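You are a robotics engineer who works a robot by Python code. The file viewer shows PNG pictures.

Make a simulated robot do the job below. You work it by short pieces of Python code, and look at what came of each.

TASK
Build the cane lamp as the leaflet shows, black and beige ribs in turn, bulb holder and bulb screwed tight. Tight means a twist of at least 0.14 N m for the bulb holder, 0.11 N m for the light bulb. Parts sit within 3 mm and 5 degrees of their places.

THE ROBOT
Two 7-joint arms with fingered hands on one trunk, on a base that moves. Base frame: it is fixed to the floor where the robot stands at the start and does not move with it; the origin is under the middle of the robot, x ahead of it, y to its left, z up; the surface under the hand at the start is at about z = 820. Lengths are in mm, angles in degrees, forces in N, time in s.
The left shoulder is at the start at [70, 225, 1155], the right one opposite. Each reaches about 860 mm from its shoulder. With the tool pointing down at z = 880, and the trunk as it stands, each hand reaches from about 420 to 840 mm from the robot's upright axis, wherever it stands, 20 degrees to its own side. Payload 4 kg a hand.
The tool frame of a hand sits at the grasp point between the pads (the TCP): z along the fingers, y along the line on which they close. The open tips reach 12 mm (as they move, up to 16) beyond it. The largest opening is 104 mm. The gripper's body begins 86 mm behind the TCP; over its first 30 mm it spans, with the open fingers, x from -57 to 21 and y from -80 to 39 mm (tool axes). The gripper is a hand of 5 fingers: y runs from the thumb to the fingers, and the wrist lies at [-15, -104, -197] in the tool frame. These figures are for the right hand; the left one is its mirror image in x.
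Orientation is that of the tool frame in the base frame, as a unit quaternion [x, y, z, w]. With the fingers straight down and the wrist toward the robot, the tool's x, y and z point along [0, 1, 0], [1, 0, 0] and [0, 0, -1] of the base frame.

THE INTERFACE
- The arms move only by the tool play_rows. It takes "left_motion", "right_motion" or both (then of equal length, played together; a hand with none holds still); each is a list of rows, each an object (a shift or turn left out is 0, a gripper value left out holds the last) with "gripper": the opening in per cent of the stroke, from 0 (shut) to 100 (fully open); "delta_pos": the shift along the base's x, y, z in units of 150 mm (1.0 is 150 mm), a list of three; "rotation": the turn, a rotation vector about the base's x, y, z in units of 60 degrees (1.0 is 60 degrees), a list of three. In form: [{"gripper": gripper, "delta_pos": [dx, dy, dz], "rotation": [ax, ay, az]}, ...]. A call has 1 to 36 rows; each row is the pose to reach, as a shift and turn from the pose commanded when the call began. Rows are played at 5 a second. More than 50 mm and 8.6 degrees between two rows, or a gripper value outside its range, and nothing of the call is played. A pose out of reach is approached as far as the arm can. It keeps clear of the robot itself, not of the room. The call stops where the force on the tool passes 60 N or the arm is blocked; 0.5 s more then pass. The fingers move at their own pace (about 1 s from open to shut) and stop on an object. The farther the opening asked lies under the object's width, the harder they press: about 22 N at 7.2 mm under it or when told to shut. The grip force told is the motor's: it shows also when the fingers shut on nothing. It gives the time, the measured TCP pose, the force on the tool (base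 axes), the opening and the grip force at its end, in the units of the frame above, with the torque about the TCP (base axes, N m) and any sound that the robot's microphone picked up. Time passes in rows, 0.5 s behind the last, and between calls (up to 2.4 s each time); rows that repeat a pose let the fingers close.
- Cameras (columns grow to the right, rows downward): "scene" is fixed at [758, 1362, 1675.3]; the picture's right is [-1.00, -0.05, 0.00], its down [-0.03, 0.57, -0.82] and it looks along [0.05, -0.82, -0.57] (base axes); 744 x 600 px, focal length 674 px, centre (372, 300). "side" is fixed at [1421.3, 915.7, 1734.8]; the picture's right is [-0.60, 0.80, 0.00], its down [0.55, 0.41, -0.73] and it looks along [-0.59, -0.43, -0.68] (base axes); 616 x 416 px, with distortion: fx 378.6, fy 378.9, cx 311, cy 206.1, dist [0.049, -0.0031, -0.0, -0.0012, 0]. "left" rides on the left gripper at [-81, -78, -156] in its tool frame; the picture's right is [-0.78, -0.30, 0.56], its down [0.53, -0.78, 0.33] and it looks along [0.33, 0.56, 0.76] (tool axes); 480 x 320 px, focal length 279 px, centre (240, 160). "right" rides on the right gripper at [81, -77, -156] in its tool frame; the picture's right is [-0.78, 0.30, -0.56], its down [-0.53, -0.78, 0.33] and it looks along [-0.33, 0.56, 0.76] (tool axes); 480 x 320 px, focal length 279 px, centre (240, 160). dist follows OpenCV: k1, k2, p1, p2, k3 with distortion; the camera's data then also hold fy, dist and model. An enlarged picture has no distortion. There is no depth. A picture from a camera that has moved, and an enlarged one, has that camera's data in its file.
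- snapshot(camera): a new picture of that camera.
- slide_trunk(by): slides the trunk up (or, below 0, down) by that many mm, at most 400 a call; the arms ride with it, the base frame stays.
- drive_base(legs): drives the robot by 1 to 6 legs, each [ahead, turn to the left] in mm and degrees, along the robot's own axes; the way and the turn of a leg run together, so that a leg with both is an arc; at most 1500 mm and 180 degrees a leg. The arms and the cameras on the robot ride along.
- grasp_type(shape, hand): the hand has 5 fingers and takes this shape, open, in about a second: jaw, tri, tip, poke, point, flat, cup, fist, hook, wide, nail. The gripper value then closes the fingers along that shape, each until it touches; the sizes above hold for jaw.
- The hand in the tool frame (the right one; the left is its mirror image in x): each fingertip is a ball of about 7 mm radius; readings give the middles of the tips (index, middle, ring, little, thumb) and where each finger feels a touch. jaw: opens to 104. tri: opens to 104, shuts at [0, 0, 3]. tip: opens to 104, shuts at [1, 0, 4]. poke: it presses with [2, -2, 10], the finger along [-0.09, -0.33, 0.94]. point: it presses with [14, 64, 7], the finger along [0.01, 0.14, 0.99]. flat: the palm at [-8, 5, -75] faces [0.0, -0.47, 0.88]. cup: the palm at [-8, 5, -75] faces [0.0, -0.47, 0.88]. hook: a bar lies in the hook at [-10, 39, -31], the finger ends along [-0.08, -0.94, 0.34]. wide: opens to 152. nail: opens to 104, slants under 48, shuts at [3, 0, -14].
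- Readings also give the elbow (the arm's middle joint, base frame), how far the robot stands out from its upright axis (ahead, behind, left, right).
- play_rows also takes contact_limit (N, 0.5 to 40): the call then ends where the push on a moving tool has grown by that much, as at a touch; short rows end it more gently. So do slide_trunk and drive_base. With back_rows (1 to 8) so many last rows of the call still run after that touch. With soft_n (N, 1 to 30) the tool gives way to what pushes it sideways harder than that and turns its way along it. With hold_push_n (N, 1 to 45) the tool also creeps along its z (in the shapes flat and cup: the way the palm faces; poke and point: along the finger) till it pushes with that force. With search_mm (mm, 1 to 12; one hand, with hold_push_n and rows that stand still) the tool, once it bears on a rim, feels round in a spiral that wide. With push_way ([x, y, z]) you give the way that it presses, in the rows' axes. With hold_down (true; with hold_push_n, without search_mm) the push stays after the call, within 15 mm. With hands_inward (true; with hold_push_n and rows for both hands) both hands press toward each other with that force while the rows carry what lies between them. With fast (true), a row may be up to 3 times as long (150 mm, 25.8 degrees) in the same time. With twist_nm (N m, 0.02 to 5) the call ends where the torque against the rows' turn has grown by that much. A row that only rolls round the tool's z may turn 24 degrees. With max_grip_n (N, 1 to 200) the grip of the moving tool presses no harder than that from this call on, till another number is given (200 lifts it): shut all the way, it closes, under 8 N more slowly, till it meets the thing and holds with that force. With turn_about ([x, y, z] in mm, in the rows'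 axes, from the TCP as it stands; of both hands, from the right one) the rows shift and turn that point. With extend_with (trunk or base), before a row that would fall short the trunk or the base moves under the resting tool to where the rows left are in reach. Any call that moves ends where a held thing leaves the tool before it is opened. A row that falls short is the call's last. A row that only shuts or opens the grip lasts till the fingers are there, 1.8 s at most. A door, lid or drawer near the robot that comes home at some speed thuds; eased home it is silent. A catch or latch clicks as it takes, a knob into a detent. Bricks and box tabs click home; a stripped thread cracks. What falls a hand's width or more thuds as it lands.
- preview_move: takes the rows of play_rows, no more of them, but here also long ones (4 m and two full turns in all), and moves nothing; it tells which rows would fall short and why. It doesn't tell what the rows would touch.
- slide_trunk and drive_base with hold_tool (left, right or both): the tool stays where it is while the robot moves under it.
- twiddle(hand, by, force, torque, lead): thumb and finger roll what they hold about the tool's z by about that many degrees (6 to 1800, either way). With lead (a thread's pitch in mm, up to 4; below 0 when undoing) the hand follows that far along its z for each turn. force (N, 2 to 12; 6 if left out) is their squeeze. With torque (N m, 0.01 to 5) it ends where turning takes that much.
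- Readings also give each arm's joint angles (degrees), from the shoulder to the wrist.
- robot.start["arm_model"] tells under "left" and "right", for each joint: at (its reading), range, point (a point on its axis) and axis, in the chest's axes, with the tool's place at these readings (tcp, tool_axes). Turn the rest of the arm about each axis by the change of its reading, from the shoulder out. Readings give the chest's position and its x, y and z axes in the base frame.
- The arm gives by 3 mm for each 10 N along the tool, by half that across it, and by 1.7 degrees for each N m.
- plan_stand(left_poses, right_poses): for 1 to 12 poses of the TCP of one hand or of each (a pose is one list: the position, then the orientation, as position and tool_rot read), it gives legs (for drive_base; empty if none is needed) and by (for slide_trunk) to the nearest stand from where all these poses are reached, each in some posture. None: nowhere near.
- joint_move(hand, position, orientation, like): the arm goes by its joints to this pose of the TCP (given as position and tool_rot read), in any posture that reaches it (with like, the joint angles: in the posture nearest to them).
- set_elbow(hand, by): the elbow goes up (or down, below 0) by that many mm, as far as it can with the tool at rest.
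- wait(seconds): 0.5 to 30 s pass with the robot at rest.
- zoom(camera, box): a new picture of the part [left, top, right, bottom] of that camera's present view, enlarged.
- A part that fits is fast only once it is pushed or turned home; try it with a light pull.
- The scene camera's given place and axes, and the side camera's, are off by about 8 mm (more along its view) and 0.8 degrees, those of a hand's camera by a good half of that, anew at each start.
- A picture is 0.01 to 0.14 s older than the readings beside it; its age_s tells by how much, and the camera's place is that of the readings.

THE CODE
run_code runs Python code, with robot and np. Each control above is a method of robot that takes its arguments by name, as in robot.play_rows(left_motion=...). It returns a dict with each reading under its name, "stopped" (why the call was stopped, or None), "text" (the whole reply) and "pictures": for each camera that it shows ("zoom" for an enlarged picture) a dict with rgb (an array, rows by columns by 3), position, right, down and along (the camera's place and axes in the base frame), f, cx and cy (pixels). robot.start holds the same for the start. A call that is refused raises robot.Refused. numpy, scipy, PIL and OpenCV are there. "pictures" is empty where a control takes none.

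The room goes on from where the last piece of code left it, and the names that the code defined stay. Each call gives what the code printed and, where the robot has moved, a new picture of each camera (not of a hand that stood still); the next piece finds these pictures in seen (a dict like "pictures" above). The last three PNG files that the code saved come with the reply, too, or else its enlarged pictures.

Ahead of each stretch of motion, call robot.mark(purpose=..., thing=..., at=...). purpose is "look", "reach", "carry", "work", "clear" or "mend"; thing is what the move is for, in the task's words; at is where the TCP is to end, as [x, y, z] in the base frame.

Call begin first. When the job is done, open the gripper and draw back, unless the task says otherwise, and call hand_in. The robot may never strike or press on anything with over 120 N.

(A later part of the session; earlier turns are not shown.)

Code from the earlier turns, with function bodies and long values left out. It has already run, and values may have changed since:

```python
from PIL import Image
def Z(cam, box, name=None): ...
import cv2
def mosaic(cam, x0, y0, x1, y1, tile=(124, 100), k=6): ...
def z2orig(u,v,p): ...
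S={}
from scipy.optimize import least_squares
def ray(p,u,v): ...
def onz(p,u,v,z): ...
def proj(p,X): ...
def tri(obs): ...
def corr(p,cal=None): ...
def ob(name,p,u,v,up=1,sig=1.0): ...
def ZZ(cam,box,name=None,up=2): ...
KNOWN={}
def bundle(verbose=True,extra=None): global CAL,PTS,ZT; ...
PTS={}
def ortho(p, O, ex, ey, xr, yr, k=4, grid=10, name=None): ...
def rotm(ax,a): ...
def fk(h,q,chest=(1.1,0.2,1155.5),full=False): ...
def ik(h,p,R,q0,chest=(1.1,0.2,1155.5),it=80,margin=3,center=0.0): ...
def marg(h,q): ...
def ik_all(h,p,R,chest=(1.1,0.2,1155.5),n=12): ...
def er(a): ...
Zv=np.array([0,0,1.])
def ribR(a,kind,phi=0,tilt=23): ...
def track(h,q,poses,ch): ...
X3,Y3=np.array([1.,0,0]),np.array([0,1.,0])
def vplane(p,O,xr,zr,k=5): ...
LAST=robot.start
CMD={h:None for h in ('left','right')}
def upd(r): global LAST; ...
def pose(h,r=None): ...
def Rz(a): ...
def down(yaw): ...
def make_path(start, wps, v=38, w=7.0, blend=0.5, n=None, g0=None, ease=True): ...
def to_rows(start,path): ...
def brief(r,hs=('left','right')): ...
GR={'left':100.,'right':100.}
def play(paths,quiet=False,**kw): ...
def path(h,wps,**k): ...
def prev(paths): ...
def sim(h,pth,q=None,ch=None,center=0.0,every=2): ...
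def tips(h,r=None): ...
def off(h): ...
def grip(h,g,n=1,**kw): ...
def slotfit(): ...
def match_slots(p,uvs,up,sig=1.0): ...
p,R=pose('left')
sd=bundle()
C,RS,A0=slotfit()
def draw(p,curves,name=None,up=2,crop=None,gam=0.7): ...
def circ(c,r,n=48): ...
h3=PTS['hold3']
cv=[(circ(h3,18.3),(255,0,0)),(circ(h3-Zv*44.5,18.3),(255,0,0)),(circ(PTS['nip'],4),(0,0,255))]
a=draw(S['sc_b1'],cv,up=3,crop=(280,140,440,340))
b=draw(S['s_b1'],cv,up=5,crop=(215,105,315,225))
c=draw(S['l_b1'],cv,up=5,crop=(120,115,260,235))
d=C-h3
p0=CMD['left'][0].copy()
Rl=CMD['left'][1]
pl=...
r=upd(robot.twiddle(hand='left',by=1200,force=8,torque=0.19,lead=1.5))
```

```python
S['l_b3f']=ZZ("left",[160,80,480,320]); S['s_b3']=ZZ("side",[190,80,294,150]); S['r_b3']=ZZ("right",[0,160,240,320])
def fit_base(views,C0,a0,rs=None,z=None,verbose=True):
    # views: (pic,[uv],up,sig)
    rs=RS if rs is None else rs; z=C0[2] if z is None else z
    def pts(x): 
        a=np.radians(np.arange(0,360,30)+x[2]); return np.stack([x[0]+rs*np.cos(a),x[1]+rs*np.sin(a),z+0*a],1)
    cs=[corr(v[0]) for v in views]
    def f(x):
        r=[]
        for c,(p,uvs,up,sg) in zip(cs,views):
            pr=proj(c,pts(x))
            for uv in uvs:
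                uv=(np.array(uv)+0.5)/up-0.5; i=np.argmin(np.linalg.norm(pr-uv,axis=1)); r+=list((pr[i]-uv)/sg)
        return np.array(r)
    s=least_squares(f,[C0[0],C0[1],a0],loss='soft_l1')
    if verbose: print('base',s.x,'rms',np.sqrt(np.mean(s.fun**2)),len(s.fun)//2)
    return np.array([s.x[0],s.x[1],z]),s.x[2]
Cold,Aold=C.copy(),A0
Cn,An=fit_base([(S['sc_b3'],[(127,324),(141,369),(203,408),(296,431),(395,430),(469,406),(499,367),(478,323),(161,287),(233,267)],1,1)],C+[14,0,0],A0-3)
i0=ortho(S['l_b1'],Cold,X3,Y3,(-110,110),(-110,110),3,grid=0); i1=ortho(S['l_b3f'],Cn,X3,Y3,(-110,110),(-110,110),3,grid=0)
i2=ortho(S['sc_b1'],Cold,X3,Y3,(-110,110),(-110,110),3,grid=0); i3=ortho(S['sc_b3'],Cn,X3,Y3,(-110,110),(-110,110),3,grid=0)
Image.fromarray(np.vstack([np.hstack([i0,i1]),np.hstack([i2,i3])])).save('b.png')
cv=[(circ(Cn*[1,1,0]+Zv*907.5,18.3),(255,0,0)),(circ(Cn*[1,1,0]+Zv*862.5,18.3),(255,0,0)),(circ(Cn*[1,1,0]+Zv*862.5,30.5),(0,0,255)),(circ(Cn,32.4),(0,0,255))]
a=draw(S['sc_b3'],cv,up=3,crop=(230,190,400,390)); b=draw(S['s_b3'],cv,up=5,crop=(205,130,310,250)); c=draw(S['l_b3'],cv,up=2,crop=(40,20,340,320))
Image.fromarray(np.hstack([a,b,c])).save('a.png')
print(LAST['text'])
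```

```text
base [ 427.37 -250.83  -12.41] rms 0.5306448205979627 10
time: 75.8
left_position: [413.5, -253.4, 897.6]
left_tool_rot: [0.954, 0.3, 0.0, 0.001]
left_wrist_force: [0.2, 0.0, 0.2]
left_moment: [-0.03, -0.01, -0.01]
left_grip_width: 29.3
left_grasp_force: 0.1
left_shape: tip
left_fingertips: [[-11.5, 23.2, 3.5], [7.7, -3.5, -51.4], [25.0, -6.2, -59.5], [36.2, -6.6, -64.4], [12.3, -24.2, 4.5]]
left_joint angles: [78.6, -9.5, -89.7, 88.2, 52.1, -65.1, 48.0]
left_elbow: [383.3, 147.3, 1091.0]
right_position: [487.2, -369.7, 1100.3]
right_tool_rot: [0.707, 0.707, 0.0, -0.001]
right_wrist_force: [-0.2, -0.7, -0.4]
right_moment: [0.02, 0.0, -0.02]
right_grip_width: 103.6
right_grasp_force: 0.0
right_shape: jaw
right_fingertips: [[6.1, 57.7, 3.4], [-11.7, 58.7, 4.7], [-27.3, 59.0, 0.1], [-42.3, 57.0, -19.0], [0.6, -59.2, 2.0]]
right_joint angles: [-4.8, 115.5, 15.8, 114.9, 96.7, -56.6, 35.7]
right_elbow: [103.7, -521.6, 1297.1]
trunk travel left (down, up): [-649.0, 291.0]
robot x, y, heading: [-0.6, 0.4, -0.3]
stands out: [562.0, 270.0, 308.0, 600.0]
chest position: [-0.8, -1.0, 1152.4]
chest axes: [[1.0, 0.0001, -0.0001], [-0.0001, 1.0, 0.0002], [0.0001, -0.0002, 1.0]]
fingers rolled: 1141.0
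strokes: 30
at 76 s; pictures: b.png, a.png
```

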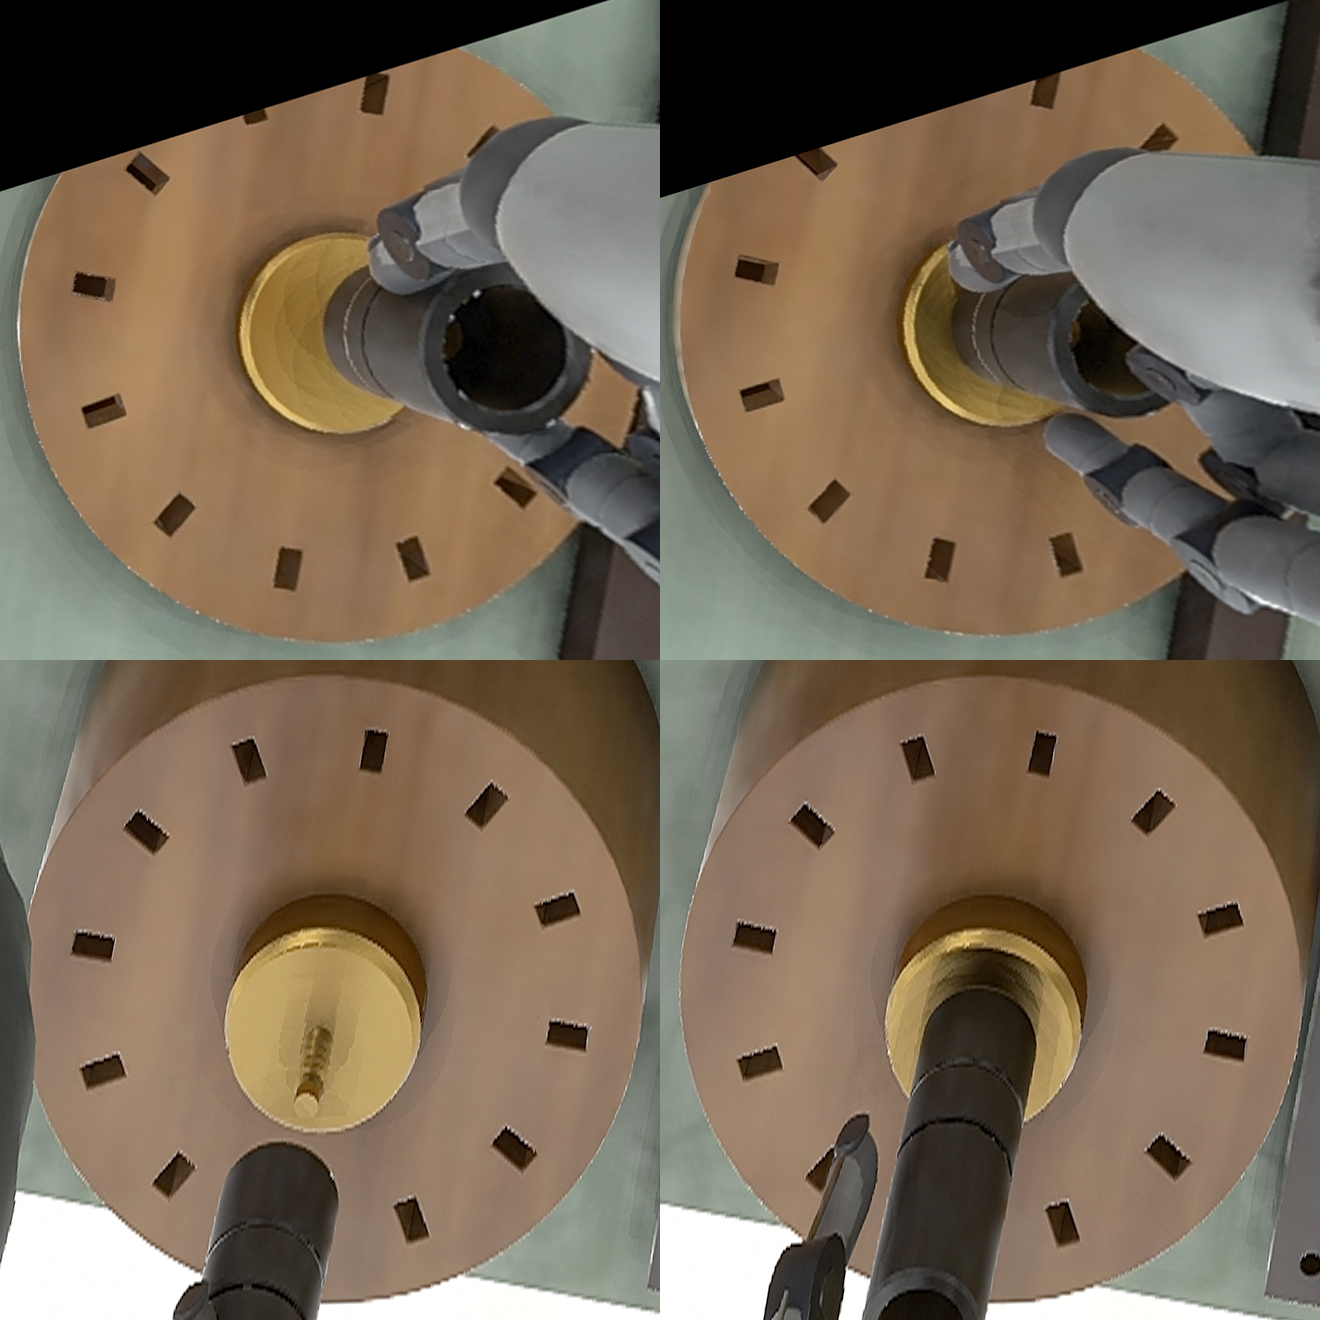

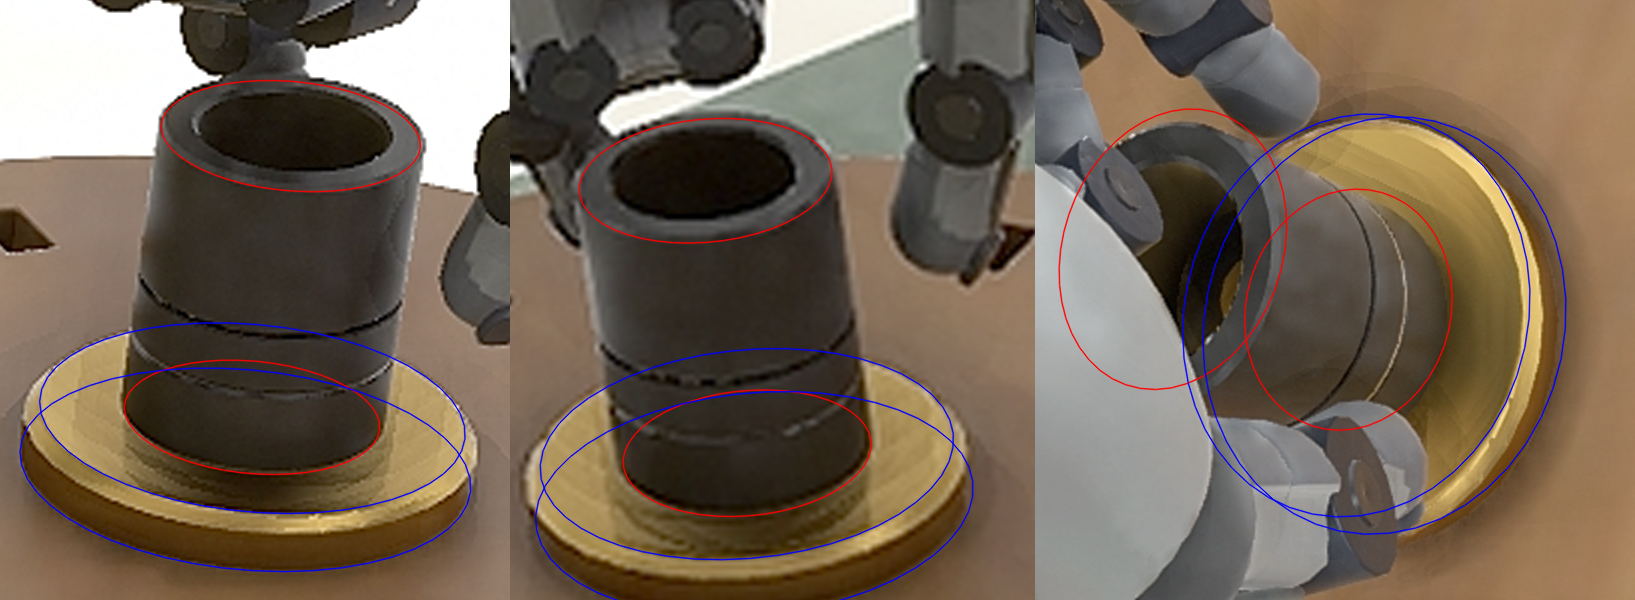

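```python
for k in ('l_b1','l_b2','l_b3','l_b3f'): print(k,S[k]['position'],S[k]['along'])
def slot_blobs(p,Cc,a0,thr=0.6,k=5,show=None):
    # centroids of dark slot openings in the plane of the base top
    out=[];ims=[]
    for a in range(0,360,30):
        e=np.array([np.cos(np.radians(a+a0)),np.sin(np.radians(a+a0)),0]); t=np.cross(Zv,e)
        ims.append(ortho(p,Cc+RS*e,e,t,(-14,14),(-10,10),k,grid=0))
        im=ims[-1]; cv2.rectangle(im,(int((14-6.6)*k),int((10-3.6)*k)),(int((14+6.6)*k),int((10+3.6)*k)),(0,255,255),1)
    return np.hstack(ims)
im=np.vstack([slot_blobs(S[k],Cn,An) for k in ('sc_b3','s_b3','l_b3f','r_b3')]+[slot_blobs(S[k],Cold,Aold) for k in ('sc_b1','s_b1','l_b1','r_base')])
Image.fromarray(im).save('a.png')
p=ZZ("scene",[510,180,560,220],'b.png',1)
p=ZZ("left",[220,170,310,260],'c.png',2)
```

```text
l_b1 [ 301.  -233.6 1080.1] [ 0.59 -0.27 -0.76]
l_b2 [ 301.6 -237.1 1056.3] [ 0.59 -0.26 -0.76]
l_b3 [ 302.3 -235.3 1054.1] [ 0.59 -0.26 -0.76]
l_b3f [ 302.3 -235.3 1054.1] [ 0.59 -0.26 -0.76]
at 76 s; pictures: a.png, b.png, c.png
```

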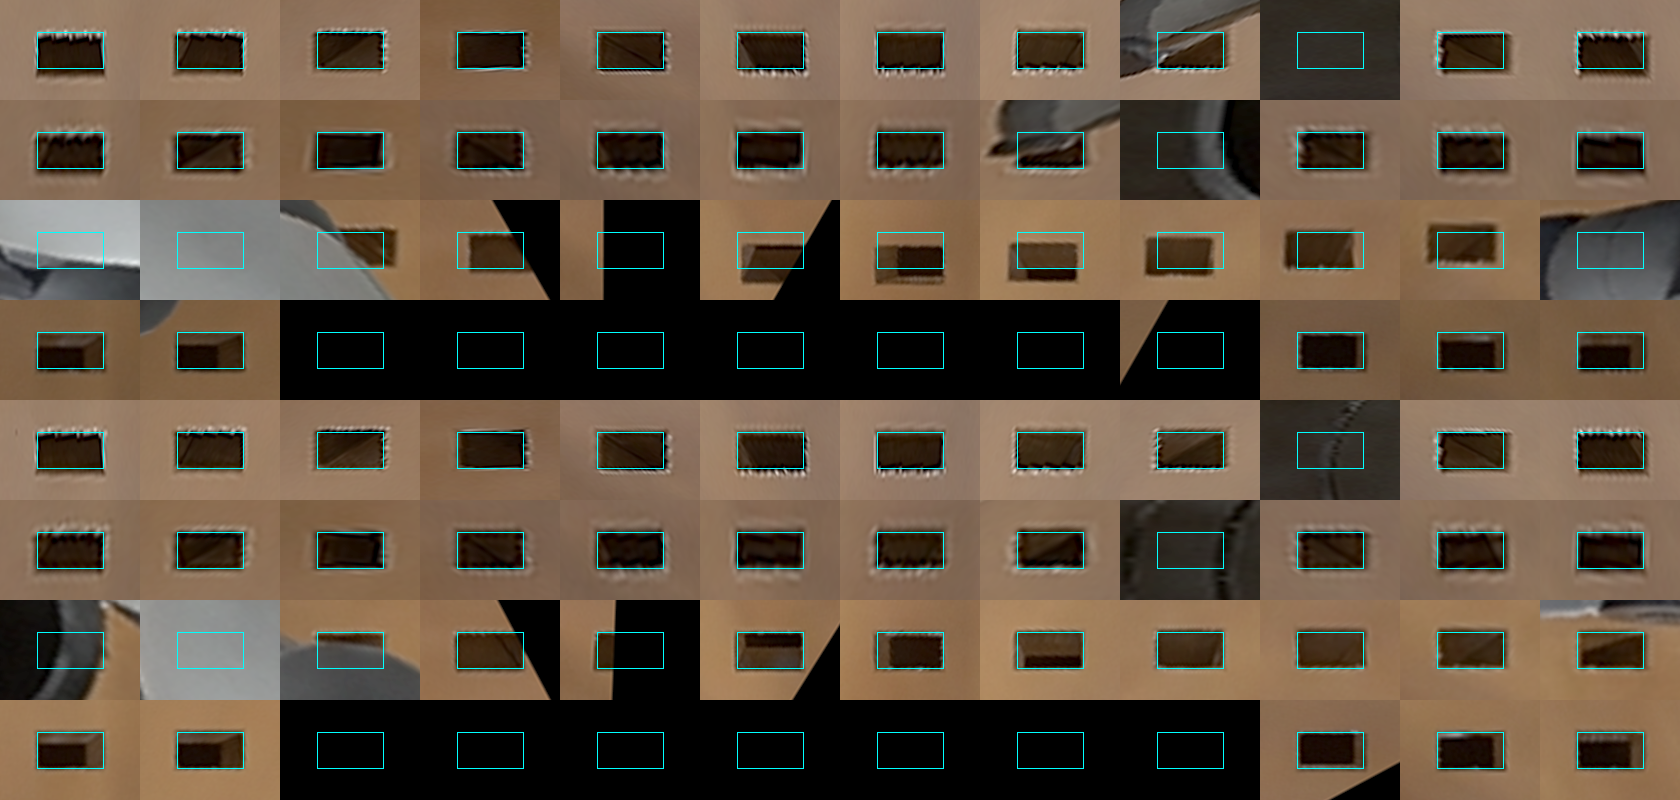

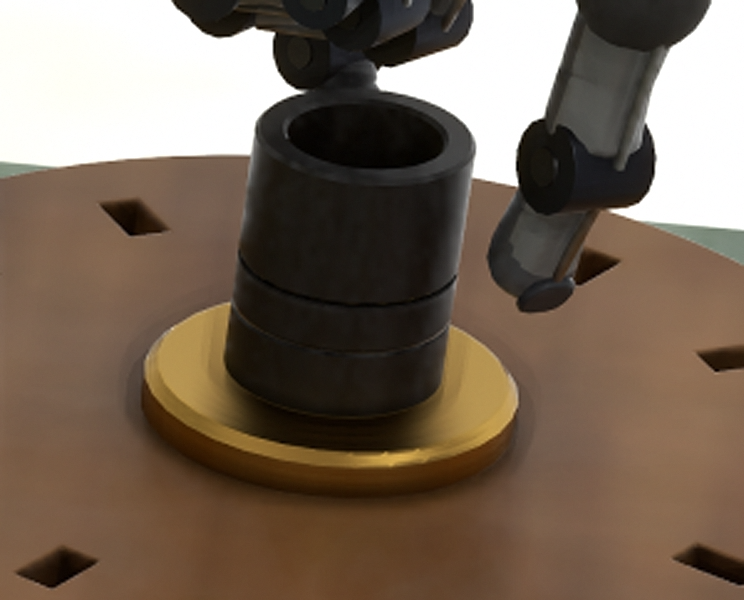

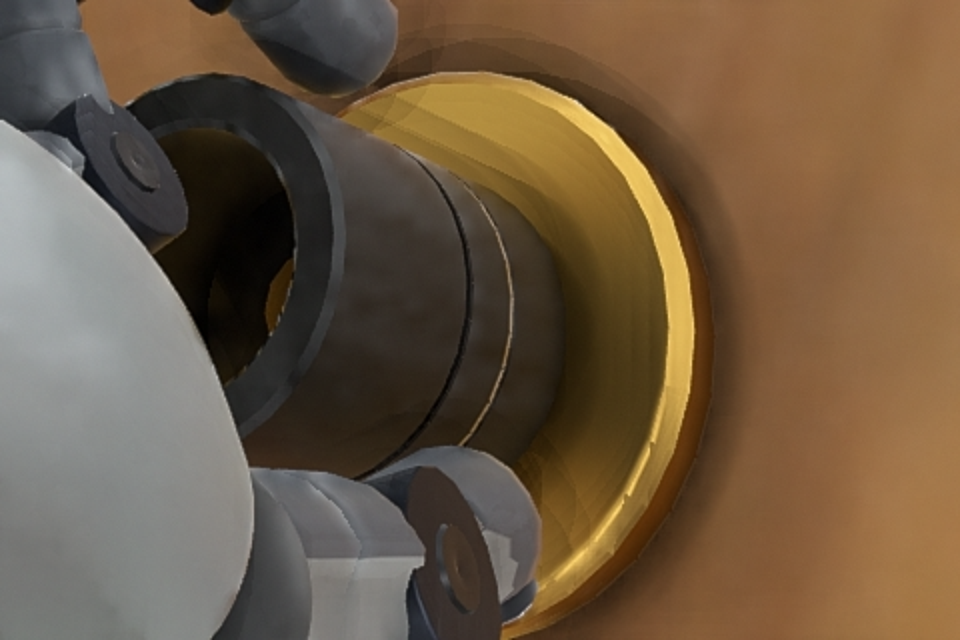

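```python
C,A0=Cn.copy(),An
CMD['left']=(pose('left')[0],down(-55)); GR['left']=45.
robot.mark(purpose='mend',thing='bulb holder',at=[427,-251,897])
Rl=down(-25); tgt=np.array([C[0],C[1],897.5])+Rl@np.array([-0.4,1.1,0])
pl=[(CMD['left'][0],CMD['left'][1],58.)]+make_path(CMD['left'],[(tgt,Rl,58.)],g0=58.,v=6,w=6.5)
r=play({'left':pl}); print(r['left_fingertips'])
S['l_b4']=ZZ("left",[200,150,350,270],'a.png',2)
```

```text
t78.5 left [ 427.8 -251.9  896.7] err [-0.4  -0.24 -0.8 ] [0.   0.   0.09] F [0.5, 0.2, -0.4] M [0.0, -0.01, 0.0] w 57.8 gf 0.1 q [ 78 -16 -90  84  42 -83  77] elb [ 374  116 1090]
    left joints allow a turn about the tool's z of: [100.0, -10.0]
[[0.2, 36.6, 3.3], [8.4, -2.8, -46.7], [24.7, -7.2, -54.3], [35.8, -9.2, -62.6], [0.1, -38.3, 2.3]]
at 78 s; pictures: scene, left, side, a.png
```

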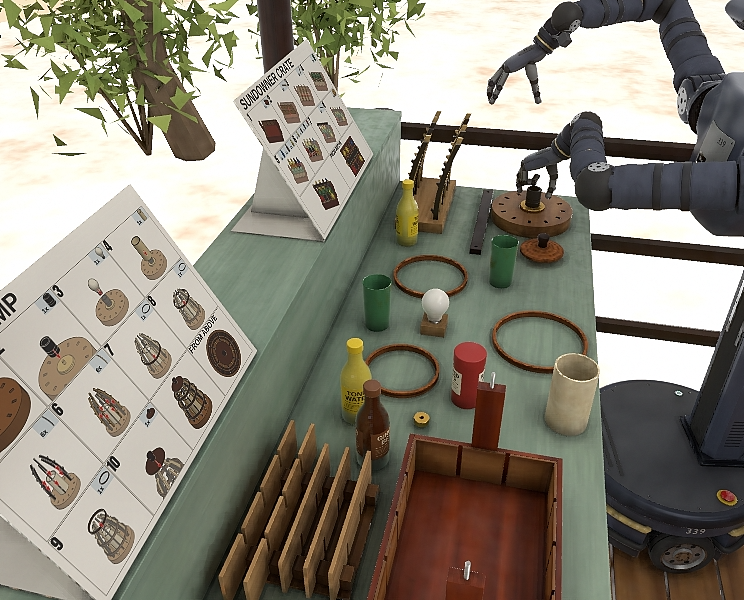

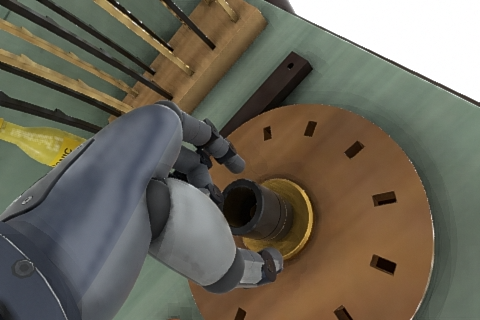

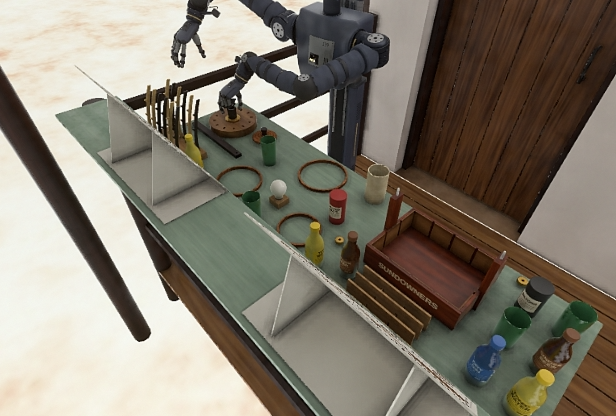

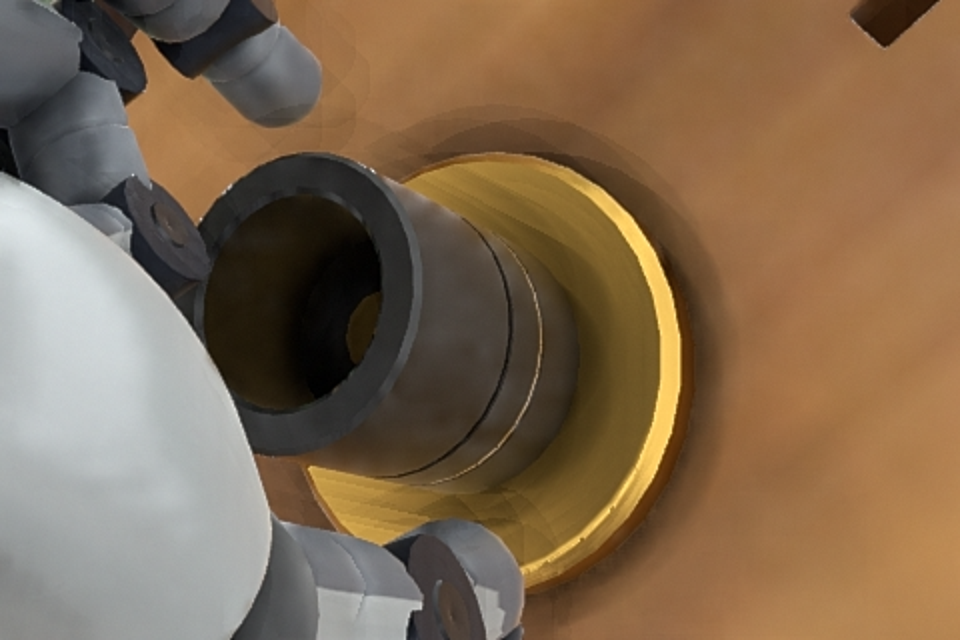

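```python
robot.mark(purpose='work',thing='bulb holder',at=[427,-251,896])
r=grip('left',0,1,max_grip_n=14)
def spin(h,total,step,ctool=(0.4,-1.1,0),dz=0,**kw):
    p,R=CMD[h]; c=p+R@np.array(ctool); n=int(round(abs(total)/step))
    pth=[]
    for k in range(1,n+1):
        Q=Rz(total*k/n); pth.append((c+Q@(p-c)+Zv*dz*k/n,Q@R,None))
    return play({h:pth},**kw)
def yaw(h): R=pose(h)[1]; return np.degrees(np.arctan2(R[1,1],R[0,1]))
r=spin('left',-90,3,twist_nm=0.11,hold_push_n=5); print(yaw('left'))
S['sc_b5']=ZZ("scene",[480,150,604,250],'b.png',1)
```

```text
t80.4 left [ 428.  -251.9  896.5] err [-0.2  -0.24 -1.  ] [ 0.16 -0.04  0.09] F [0.7, 0.9, -1.0] M [0.02, -0.01, 0.05] w 31.9 gf 13.5 q [ 78 -16 -90  84  42 -83  77] elb [ 374  116 1090]
    left_mean force: [0.22, 0.06, -0.05]
    left_touch: [[-1.0, 16.9, 4.1], -, -, -, [-0.7, -18.3, 3.2]]
    right_mean force: [0.04, -0.23, 0.0]
    left joints allow a turn about the tool's z of: [100.0, -10.0]
STOPPED: stopped in row 3 (left hand): the torque grew by the amount asked; the commanded pose is now the measured one
t81.6 left [ 428.2 -251.5  896.2] err [0. 0. 0.] [0. 0. 0.] F [0.5, 0.2, 1.8] M [0.0, 0.02, 0.11] w 31.6 gf 14.0 q [ 78 -14 -90  85  43 -79  72] elb [ 377  124 1089]
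    left_touch: [[-0.4, 17.0, 3.3], -, -, -, [-1.2, -18.5, 2.3]]
    left joints allow a turn about the tool's z of: [100.0, -20.0]
    stopped in row 3 (left hand): the torque grew by the amount asked; the commanded pose is now the measured one
-30.5104702471235
at 82 s; pictures: scene, left, side, b.png
```

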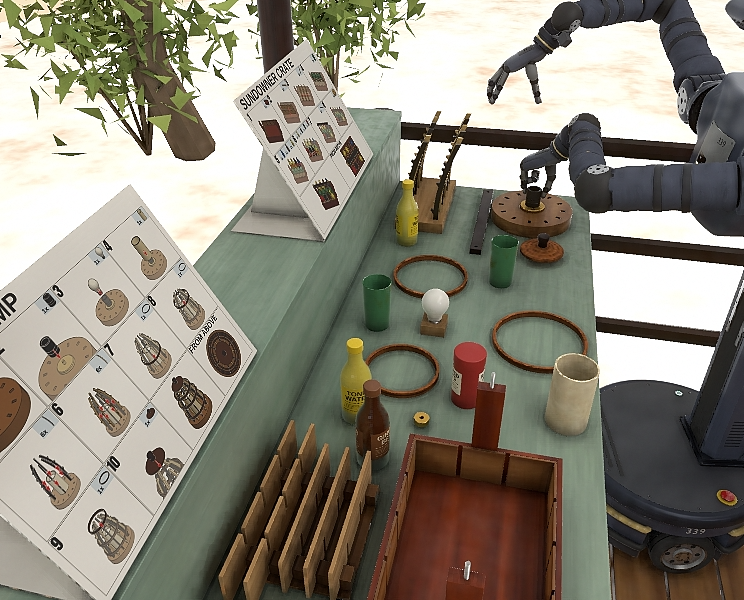

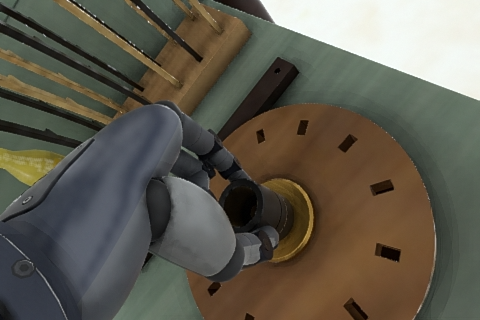

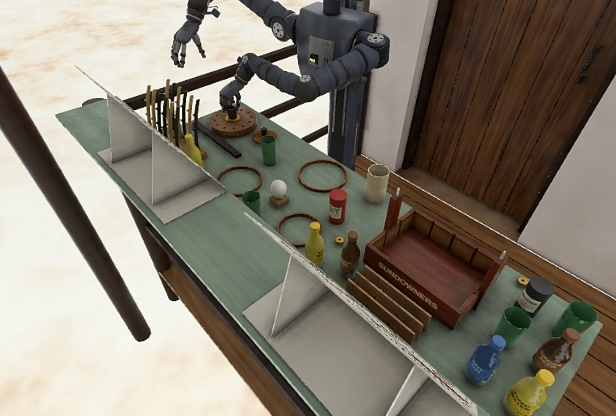

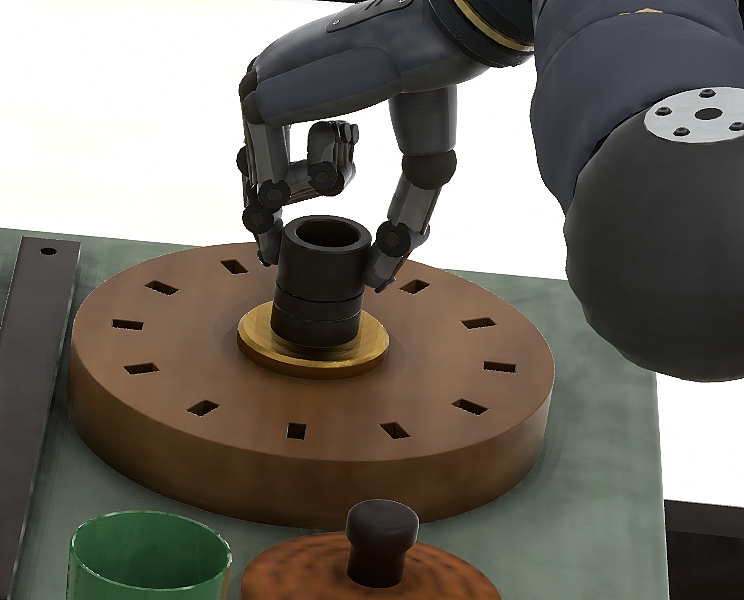

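```python
r=spin('left',-24,0.8,twist_nm=0.08,hold_push_n=5); print(yaw('left'))
S['sc_b6']=ZZ("scene",[480,150,604,250])
im=np.hstack([S[k]['rgb'][190:400,220:410] for k in ('sc_b2','sc_b3','sc_b5','sc_b6')])
Image.fromarray(cv2.resize((255*(im/255.)**0.6).astype(np.uint8),None,fx=2.4,fy=2.4,interpolation=cv2.INTER_CUBIC)).save('a.png')
```

```text
STOPPED: stopped in row 3 (left hand): the torque grew by the amount asked; the commanded pose is now the measured one
t82.8 left [ 428.1 -251.7  896.2] err [0. 0. 0.] [0. 0. 0.] F [-0.2, 0.5, 1.2] M [0.03, 0.0, 0.17] w 31.5 gf 13.9 q [ 78 -14 -90  86  43 -78  71] elb [ 378  125 1088]
    left_touch: [[-0.4, 16.9, 4.0], -, -, -, [-0.8, -18.5, 3.0]]
    left joints allow a turn about the tool's z of: [100.0, -20.0]
    stopped in row 3 (left hand): the torque grew by the amount asked; the commanded pose is now the measured one
-31.590292980373892
at 83 s; pictures: scene, side, a.png
```

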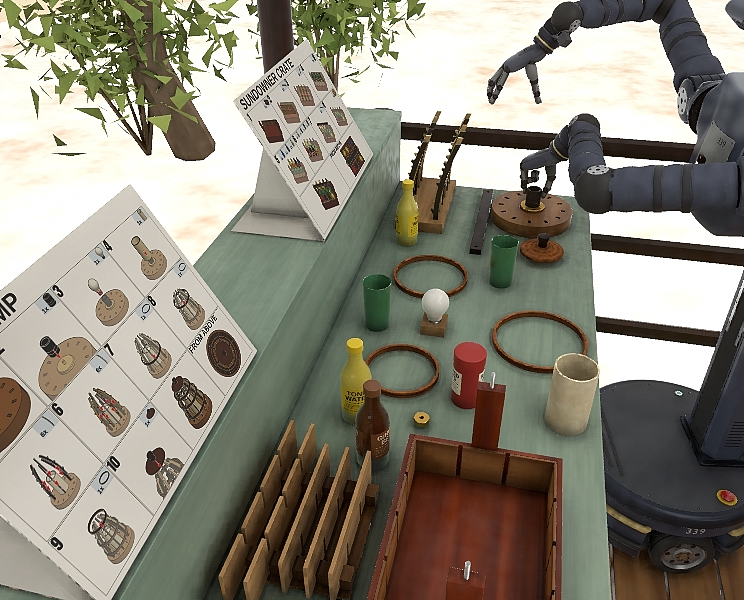

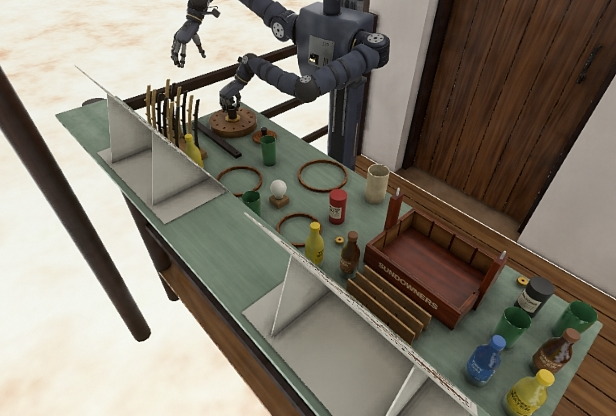

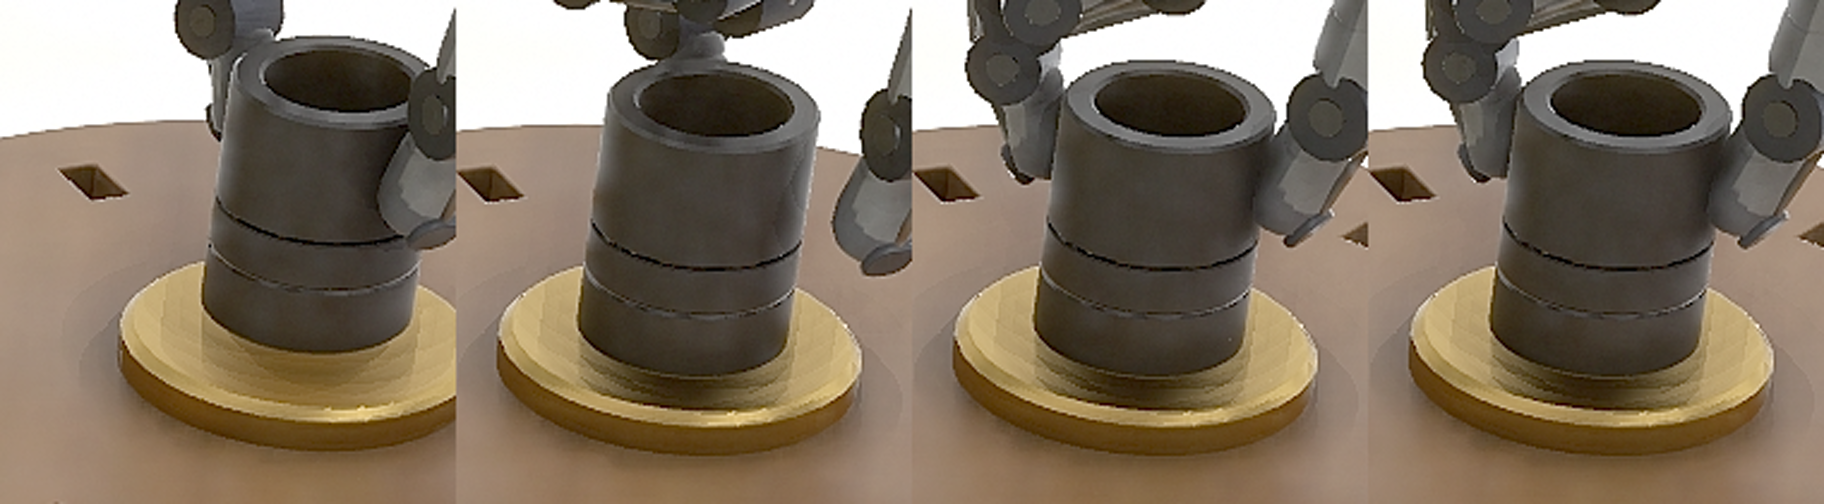

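```python
r=spin('left',-1.2,0.4,hold_push_n=5); print(yaw('left'))
```

```text
t83.5 left [ 428.  -252.8  897.4] err [0. 0. 0.] [0. 0. 0.] F [0.0, 1.4, 4.7] M [0.02, 0.06, 0.31] w 31.1 gf 13.7 q [ 78 -14 -90  86  43 -78  70] elb [ 376  129 1085]
    left_touch: [[-0.9, 16.8, 4.1], -, -, -, [-1.1, -18.6, 2.7]]
    left joints allow a turn about the tool's z of: [90.0, -20.0]
-32.51372708183553
at 84 s; pictures: scene, side
```

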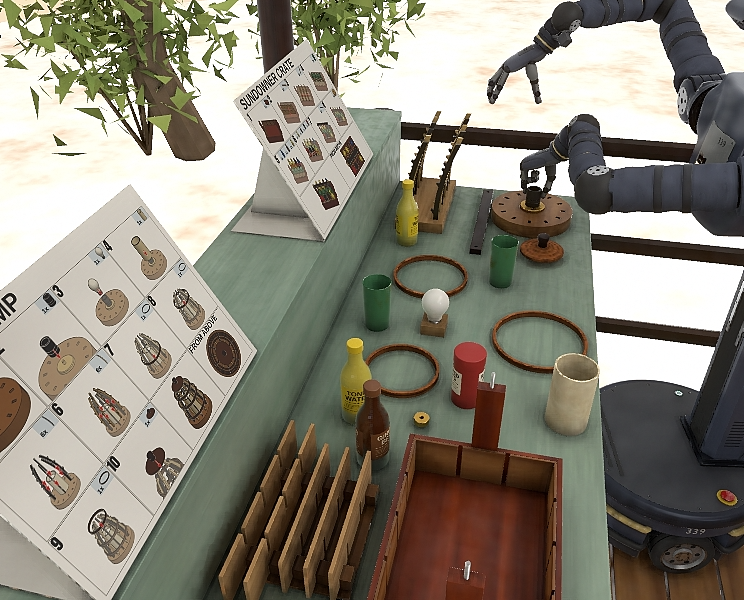

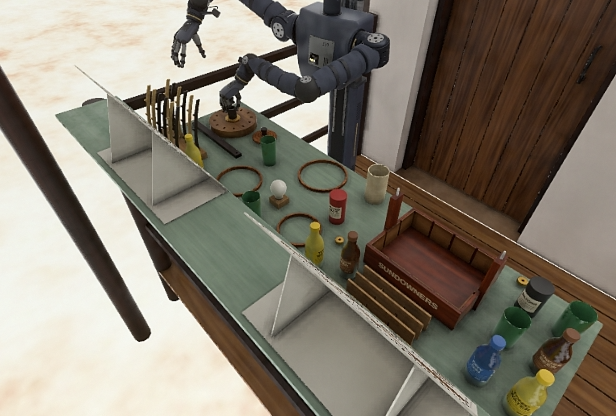

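```python
robot.mark(purpose='clear',thing='bulb holder',at=[428,-252,975])
CMD['left']=(pose('left')[0],down(-32.5)); GR['left']=30.
B=PTS['bulbc'].copy(); print(B)
p0=CMD['left'][0].copy()
r=grip('left',58,2)
robot.mark(purpose='reach',thing='light bulb',at=[694,241,892])
pl=path('left',[(p0+Zv*95,None,58),([B[0]-25,B[1]-50,992],down(-25),90),([B[0],B[1],962],None,100)],blend=0.45)
r=play({'left':pl})
r=upd(robot.grasp_type(shape='tri',hand='left')); GR['left']=100.; brief(r,['left']); print(r['left_fingertips'])
S['l_u1']=ZZ("left",[180,130,380,290],'a.png',2)
S['sc_u1']=ZZ("scene",[380,240,504,340],'b.png',1)
S['s_u1']=ZZ("side",[230,145,334,215],'c.png',2)
```

```text
[693.97 240.76 887.52]
t86.2 left [ 428.  -253.3  897.6] err [ 0.  -0.5  0.2] [-0.19 -0.37  0.24] F [0.6, -0.3, 0.5] M [-0.02, 0.03, -0.02] w 60.4 gf 0.1 q [ 78 -14 -90  86  43 -78  70] elb [ 376  129 1085]
    left_mean force: [-0.02, 0.07, 0.32]
    right_mean force: [-0.04, 0.09, 0.03]
    left joints allow a turn about the tool's z of: [100.0, -20.0]
t90.6 left [695.1 241.8 959.8] err [ 1.13  1.04 -2.2 ] [-0.51 -0.05 -1.09] F [-0.1, 0.0, -1.4] M [0.03, -0.03, 0.02] w 97.2 gf 0.1 q [ 85  42 -81  72  83 -57   3] elb [ 329  436 1136]
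    left joints allow a turn about the tool's z of: [50.0, -120.0]
t91.8 left [694.6 241.6 959.6] err [ 0.63  0.84 -2.4 ] [-0.29 -0.18 -0.48] F [-0.9, -0.3, 0.8] M [0.02, 0.01, -0.01] w 101.6 gf 0.0 q [ 85  43 -81  72  83 -57   4] elb [ 327  433 1135]
[[-8.0, 57.0, 3.5], [8.7, 52.1, 5.7], [25.0, -6.0, -55.0], [36.0, -7.4, -62.2], [0.4, -59.0, 1.8]]
at 92 s; pictures: scene, left, side, a.png, b.png, c.png
```

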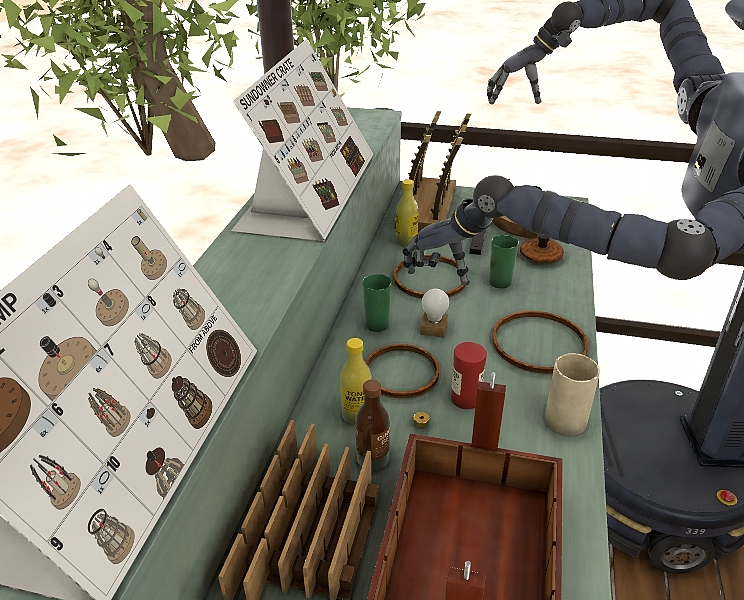

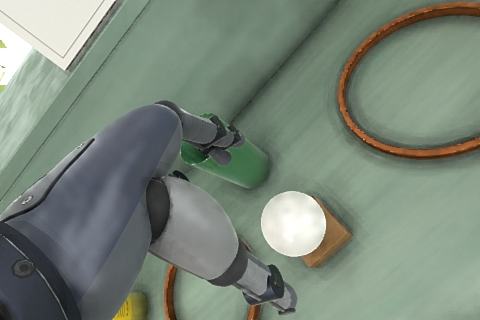

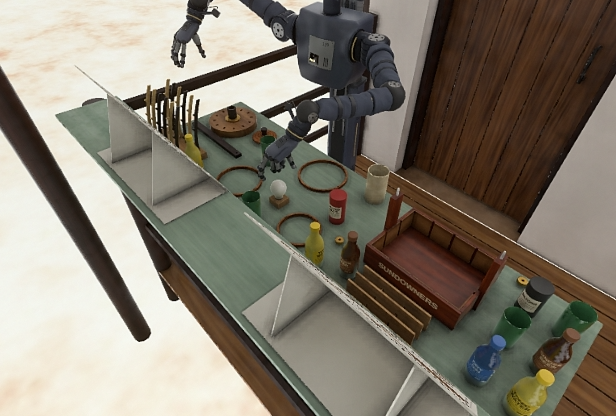

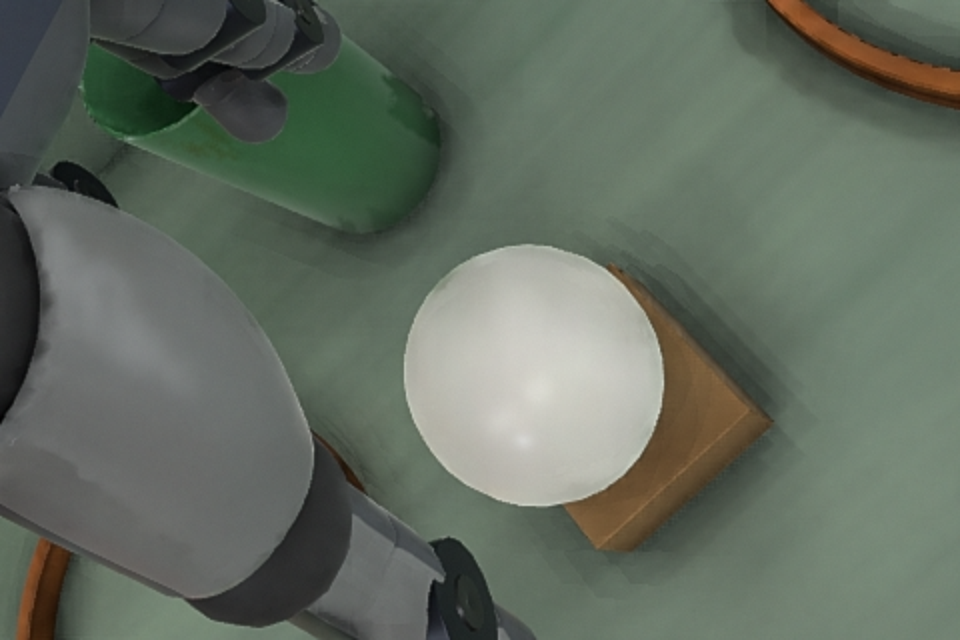

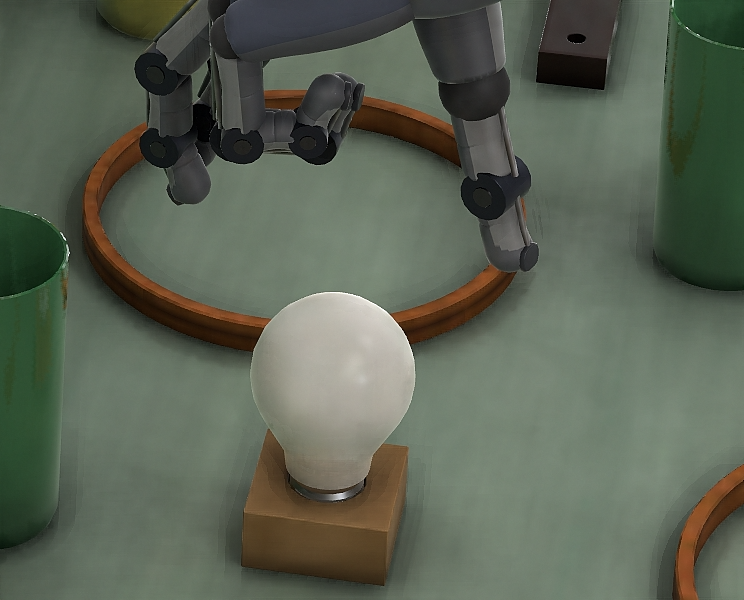

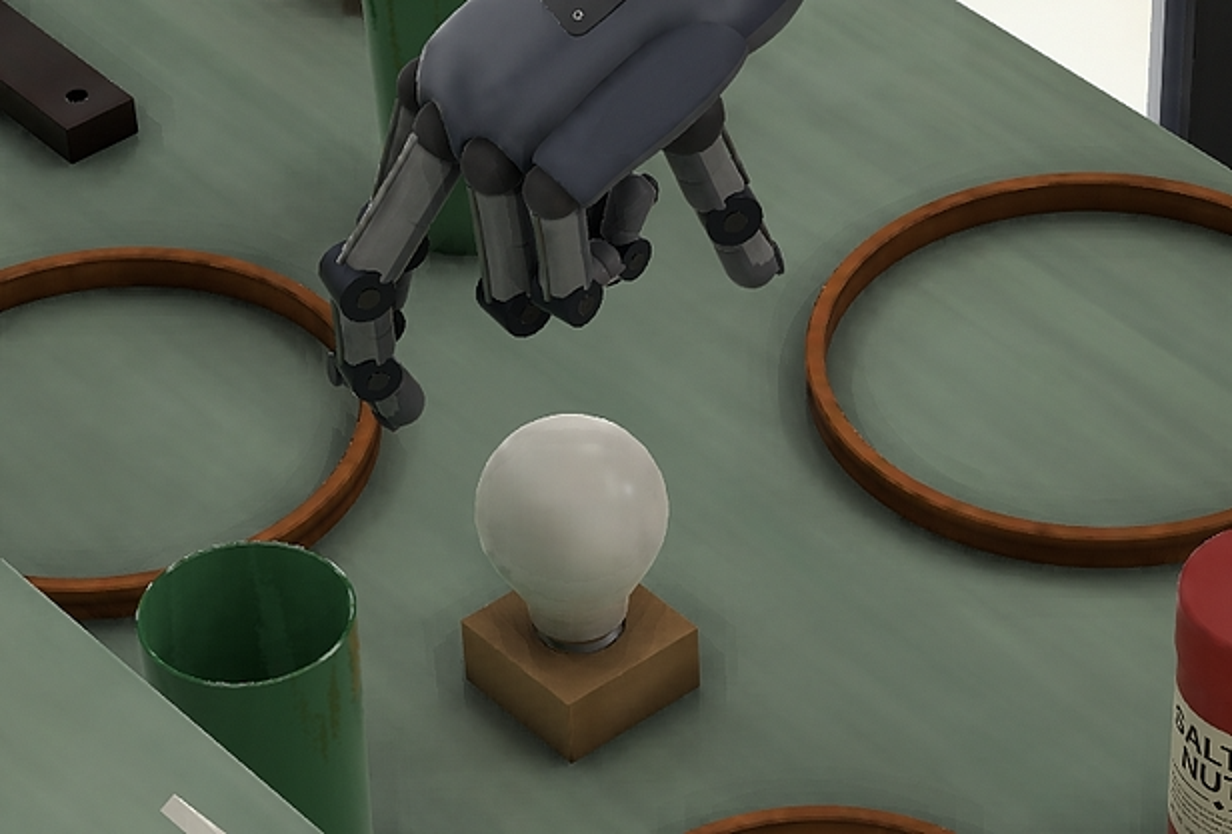

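```python
def sync(h): CMD[h]=pose(h)
sync('left')
X,e=tri([(corr(S['sc_u1']),333,374),(corr(S['s_u1']),285.5,254.5),(corr(S['l_u1']),266.7,187.2)]); print(X,e)
print(onz(corr(S['l_u1']),266.7,187.2,887.5))
B=np.array([X[0],X[1],887.5]); Rl=down(-25)
tgt=B+Zv*2.5+Rl@np.array([0,1.2,0])
pl=path('left',[(tgt+Zv*40,Rl,80),(tgt,Rl,78)],v=20,blend=0.3)
r=play({'left':pl}); print(r['left_fingertips'])
S['l_u2']=ZZ("left",[160,130,360,290],'a.png',2)
S['sc_u2']=ZZ("scene",[380,240,504,340],'b.png',1)
```

```text
[694.04 241.29 887.81] [array([-0.1,  0.1]), array([0.9, 0. ]), array([ 0. , -1.2])]
[693.86 241.73 887.5 ]
t93.5 left [695.5 241.1 889.3] err [ 0.38  0.32 -0.7 ] [ 0.1   0.06 -0.  ] F [-0.5, 0.1, -0.2] M [0.0, 0.01, 0.0] w 83.7 gf 0.0 q [ 79  42 -84  70  80 -50   5] elb [ 325  430 1107]
    left joints allow a turn about the tool's z of: [50.0, -120.0]
[[-8.5, 47.5, 4.0], [9.7, 47.5, 3.6], [25.0, -6.0, -55.0], [36.0, -7.4, -62.2], [-0.1, -48.1, 3.7]]
at 93 s; pictures: scene, left, side, a.png, b.png
```

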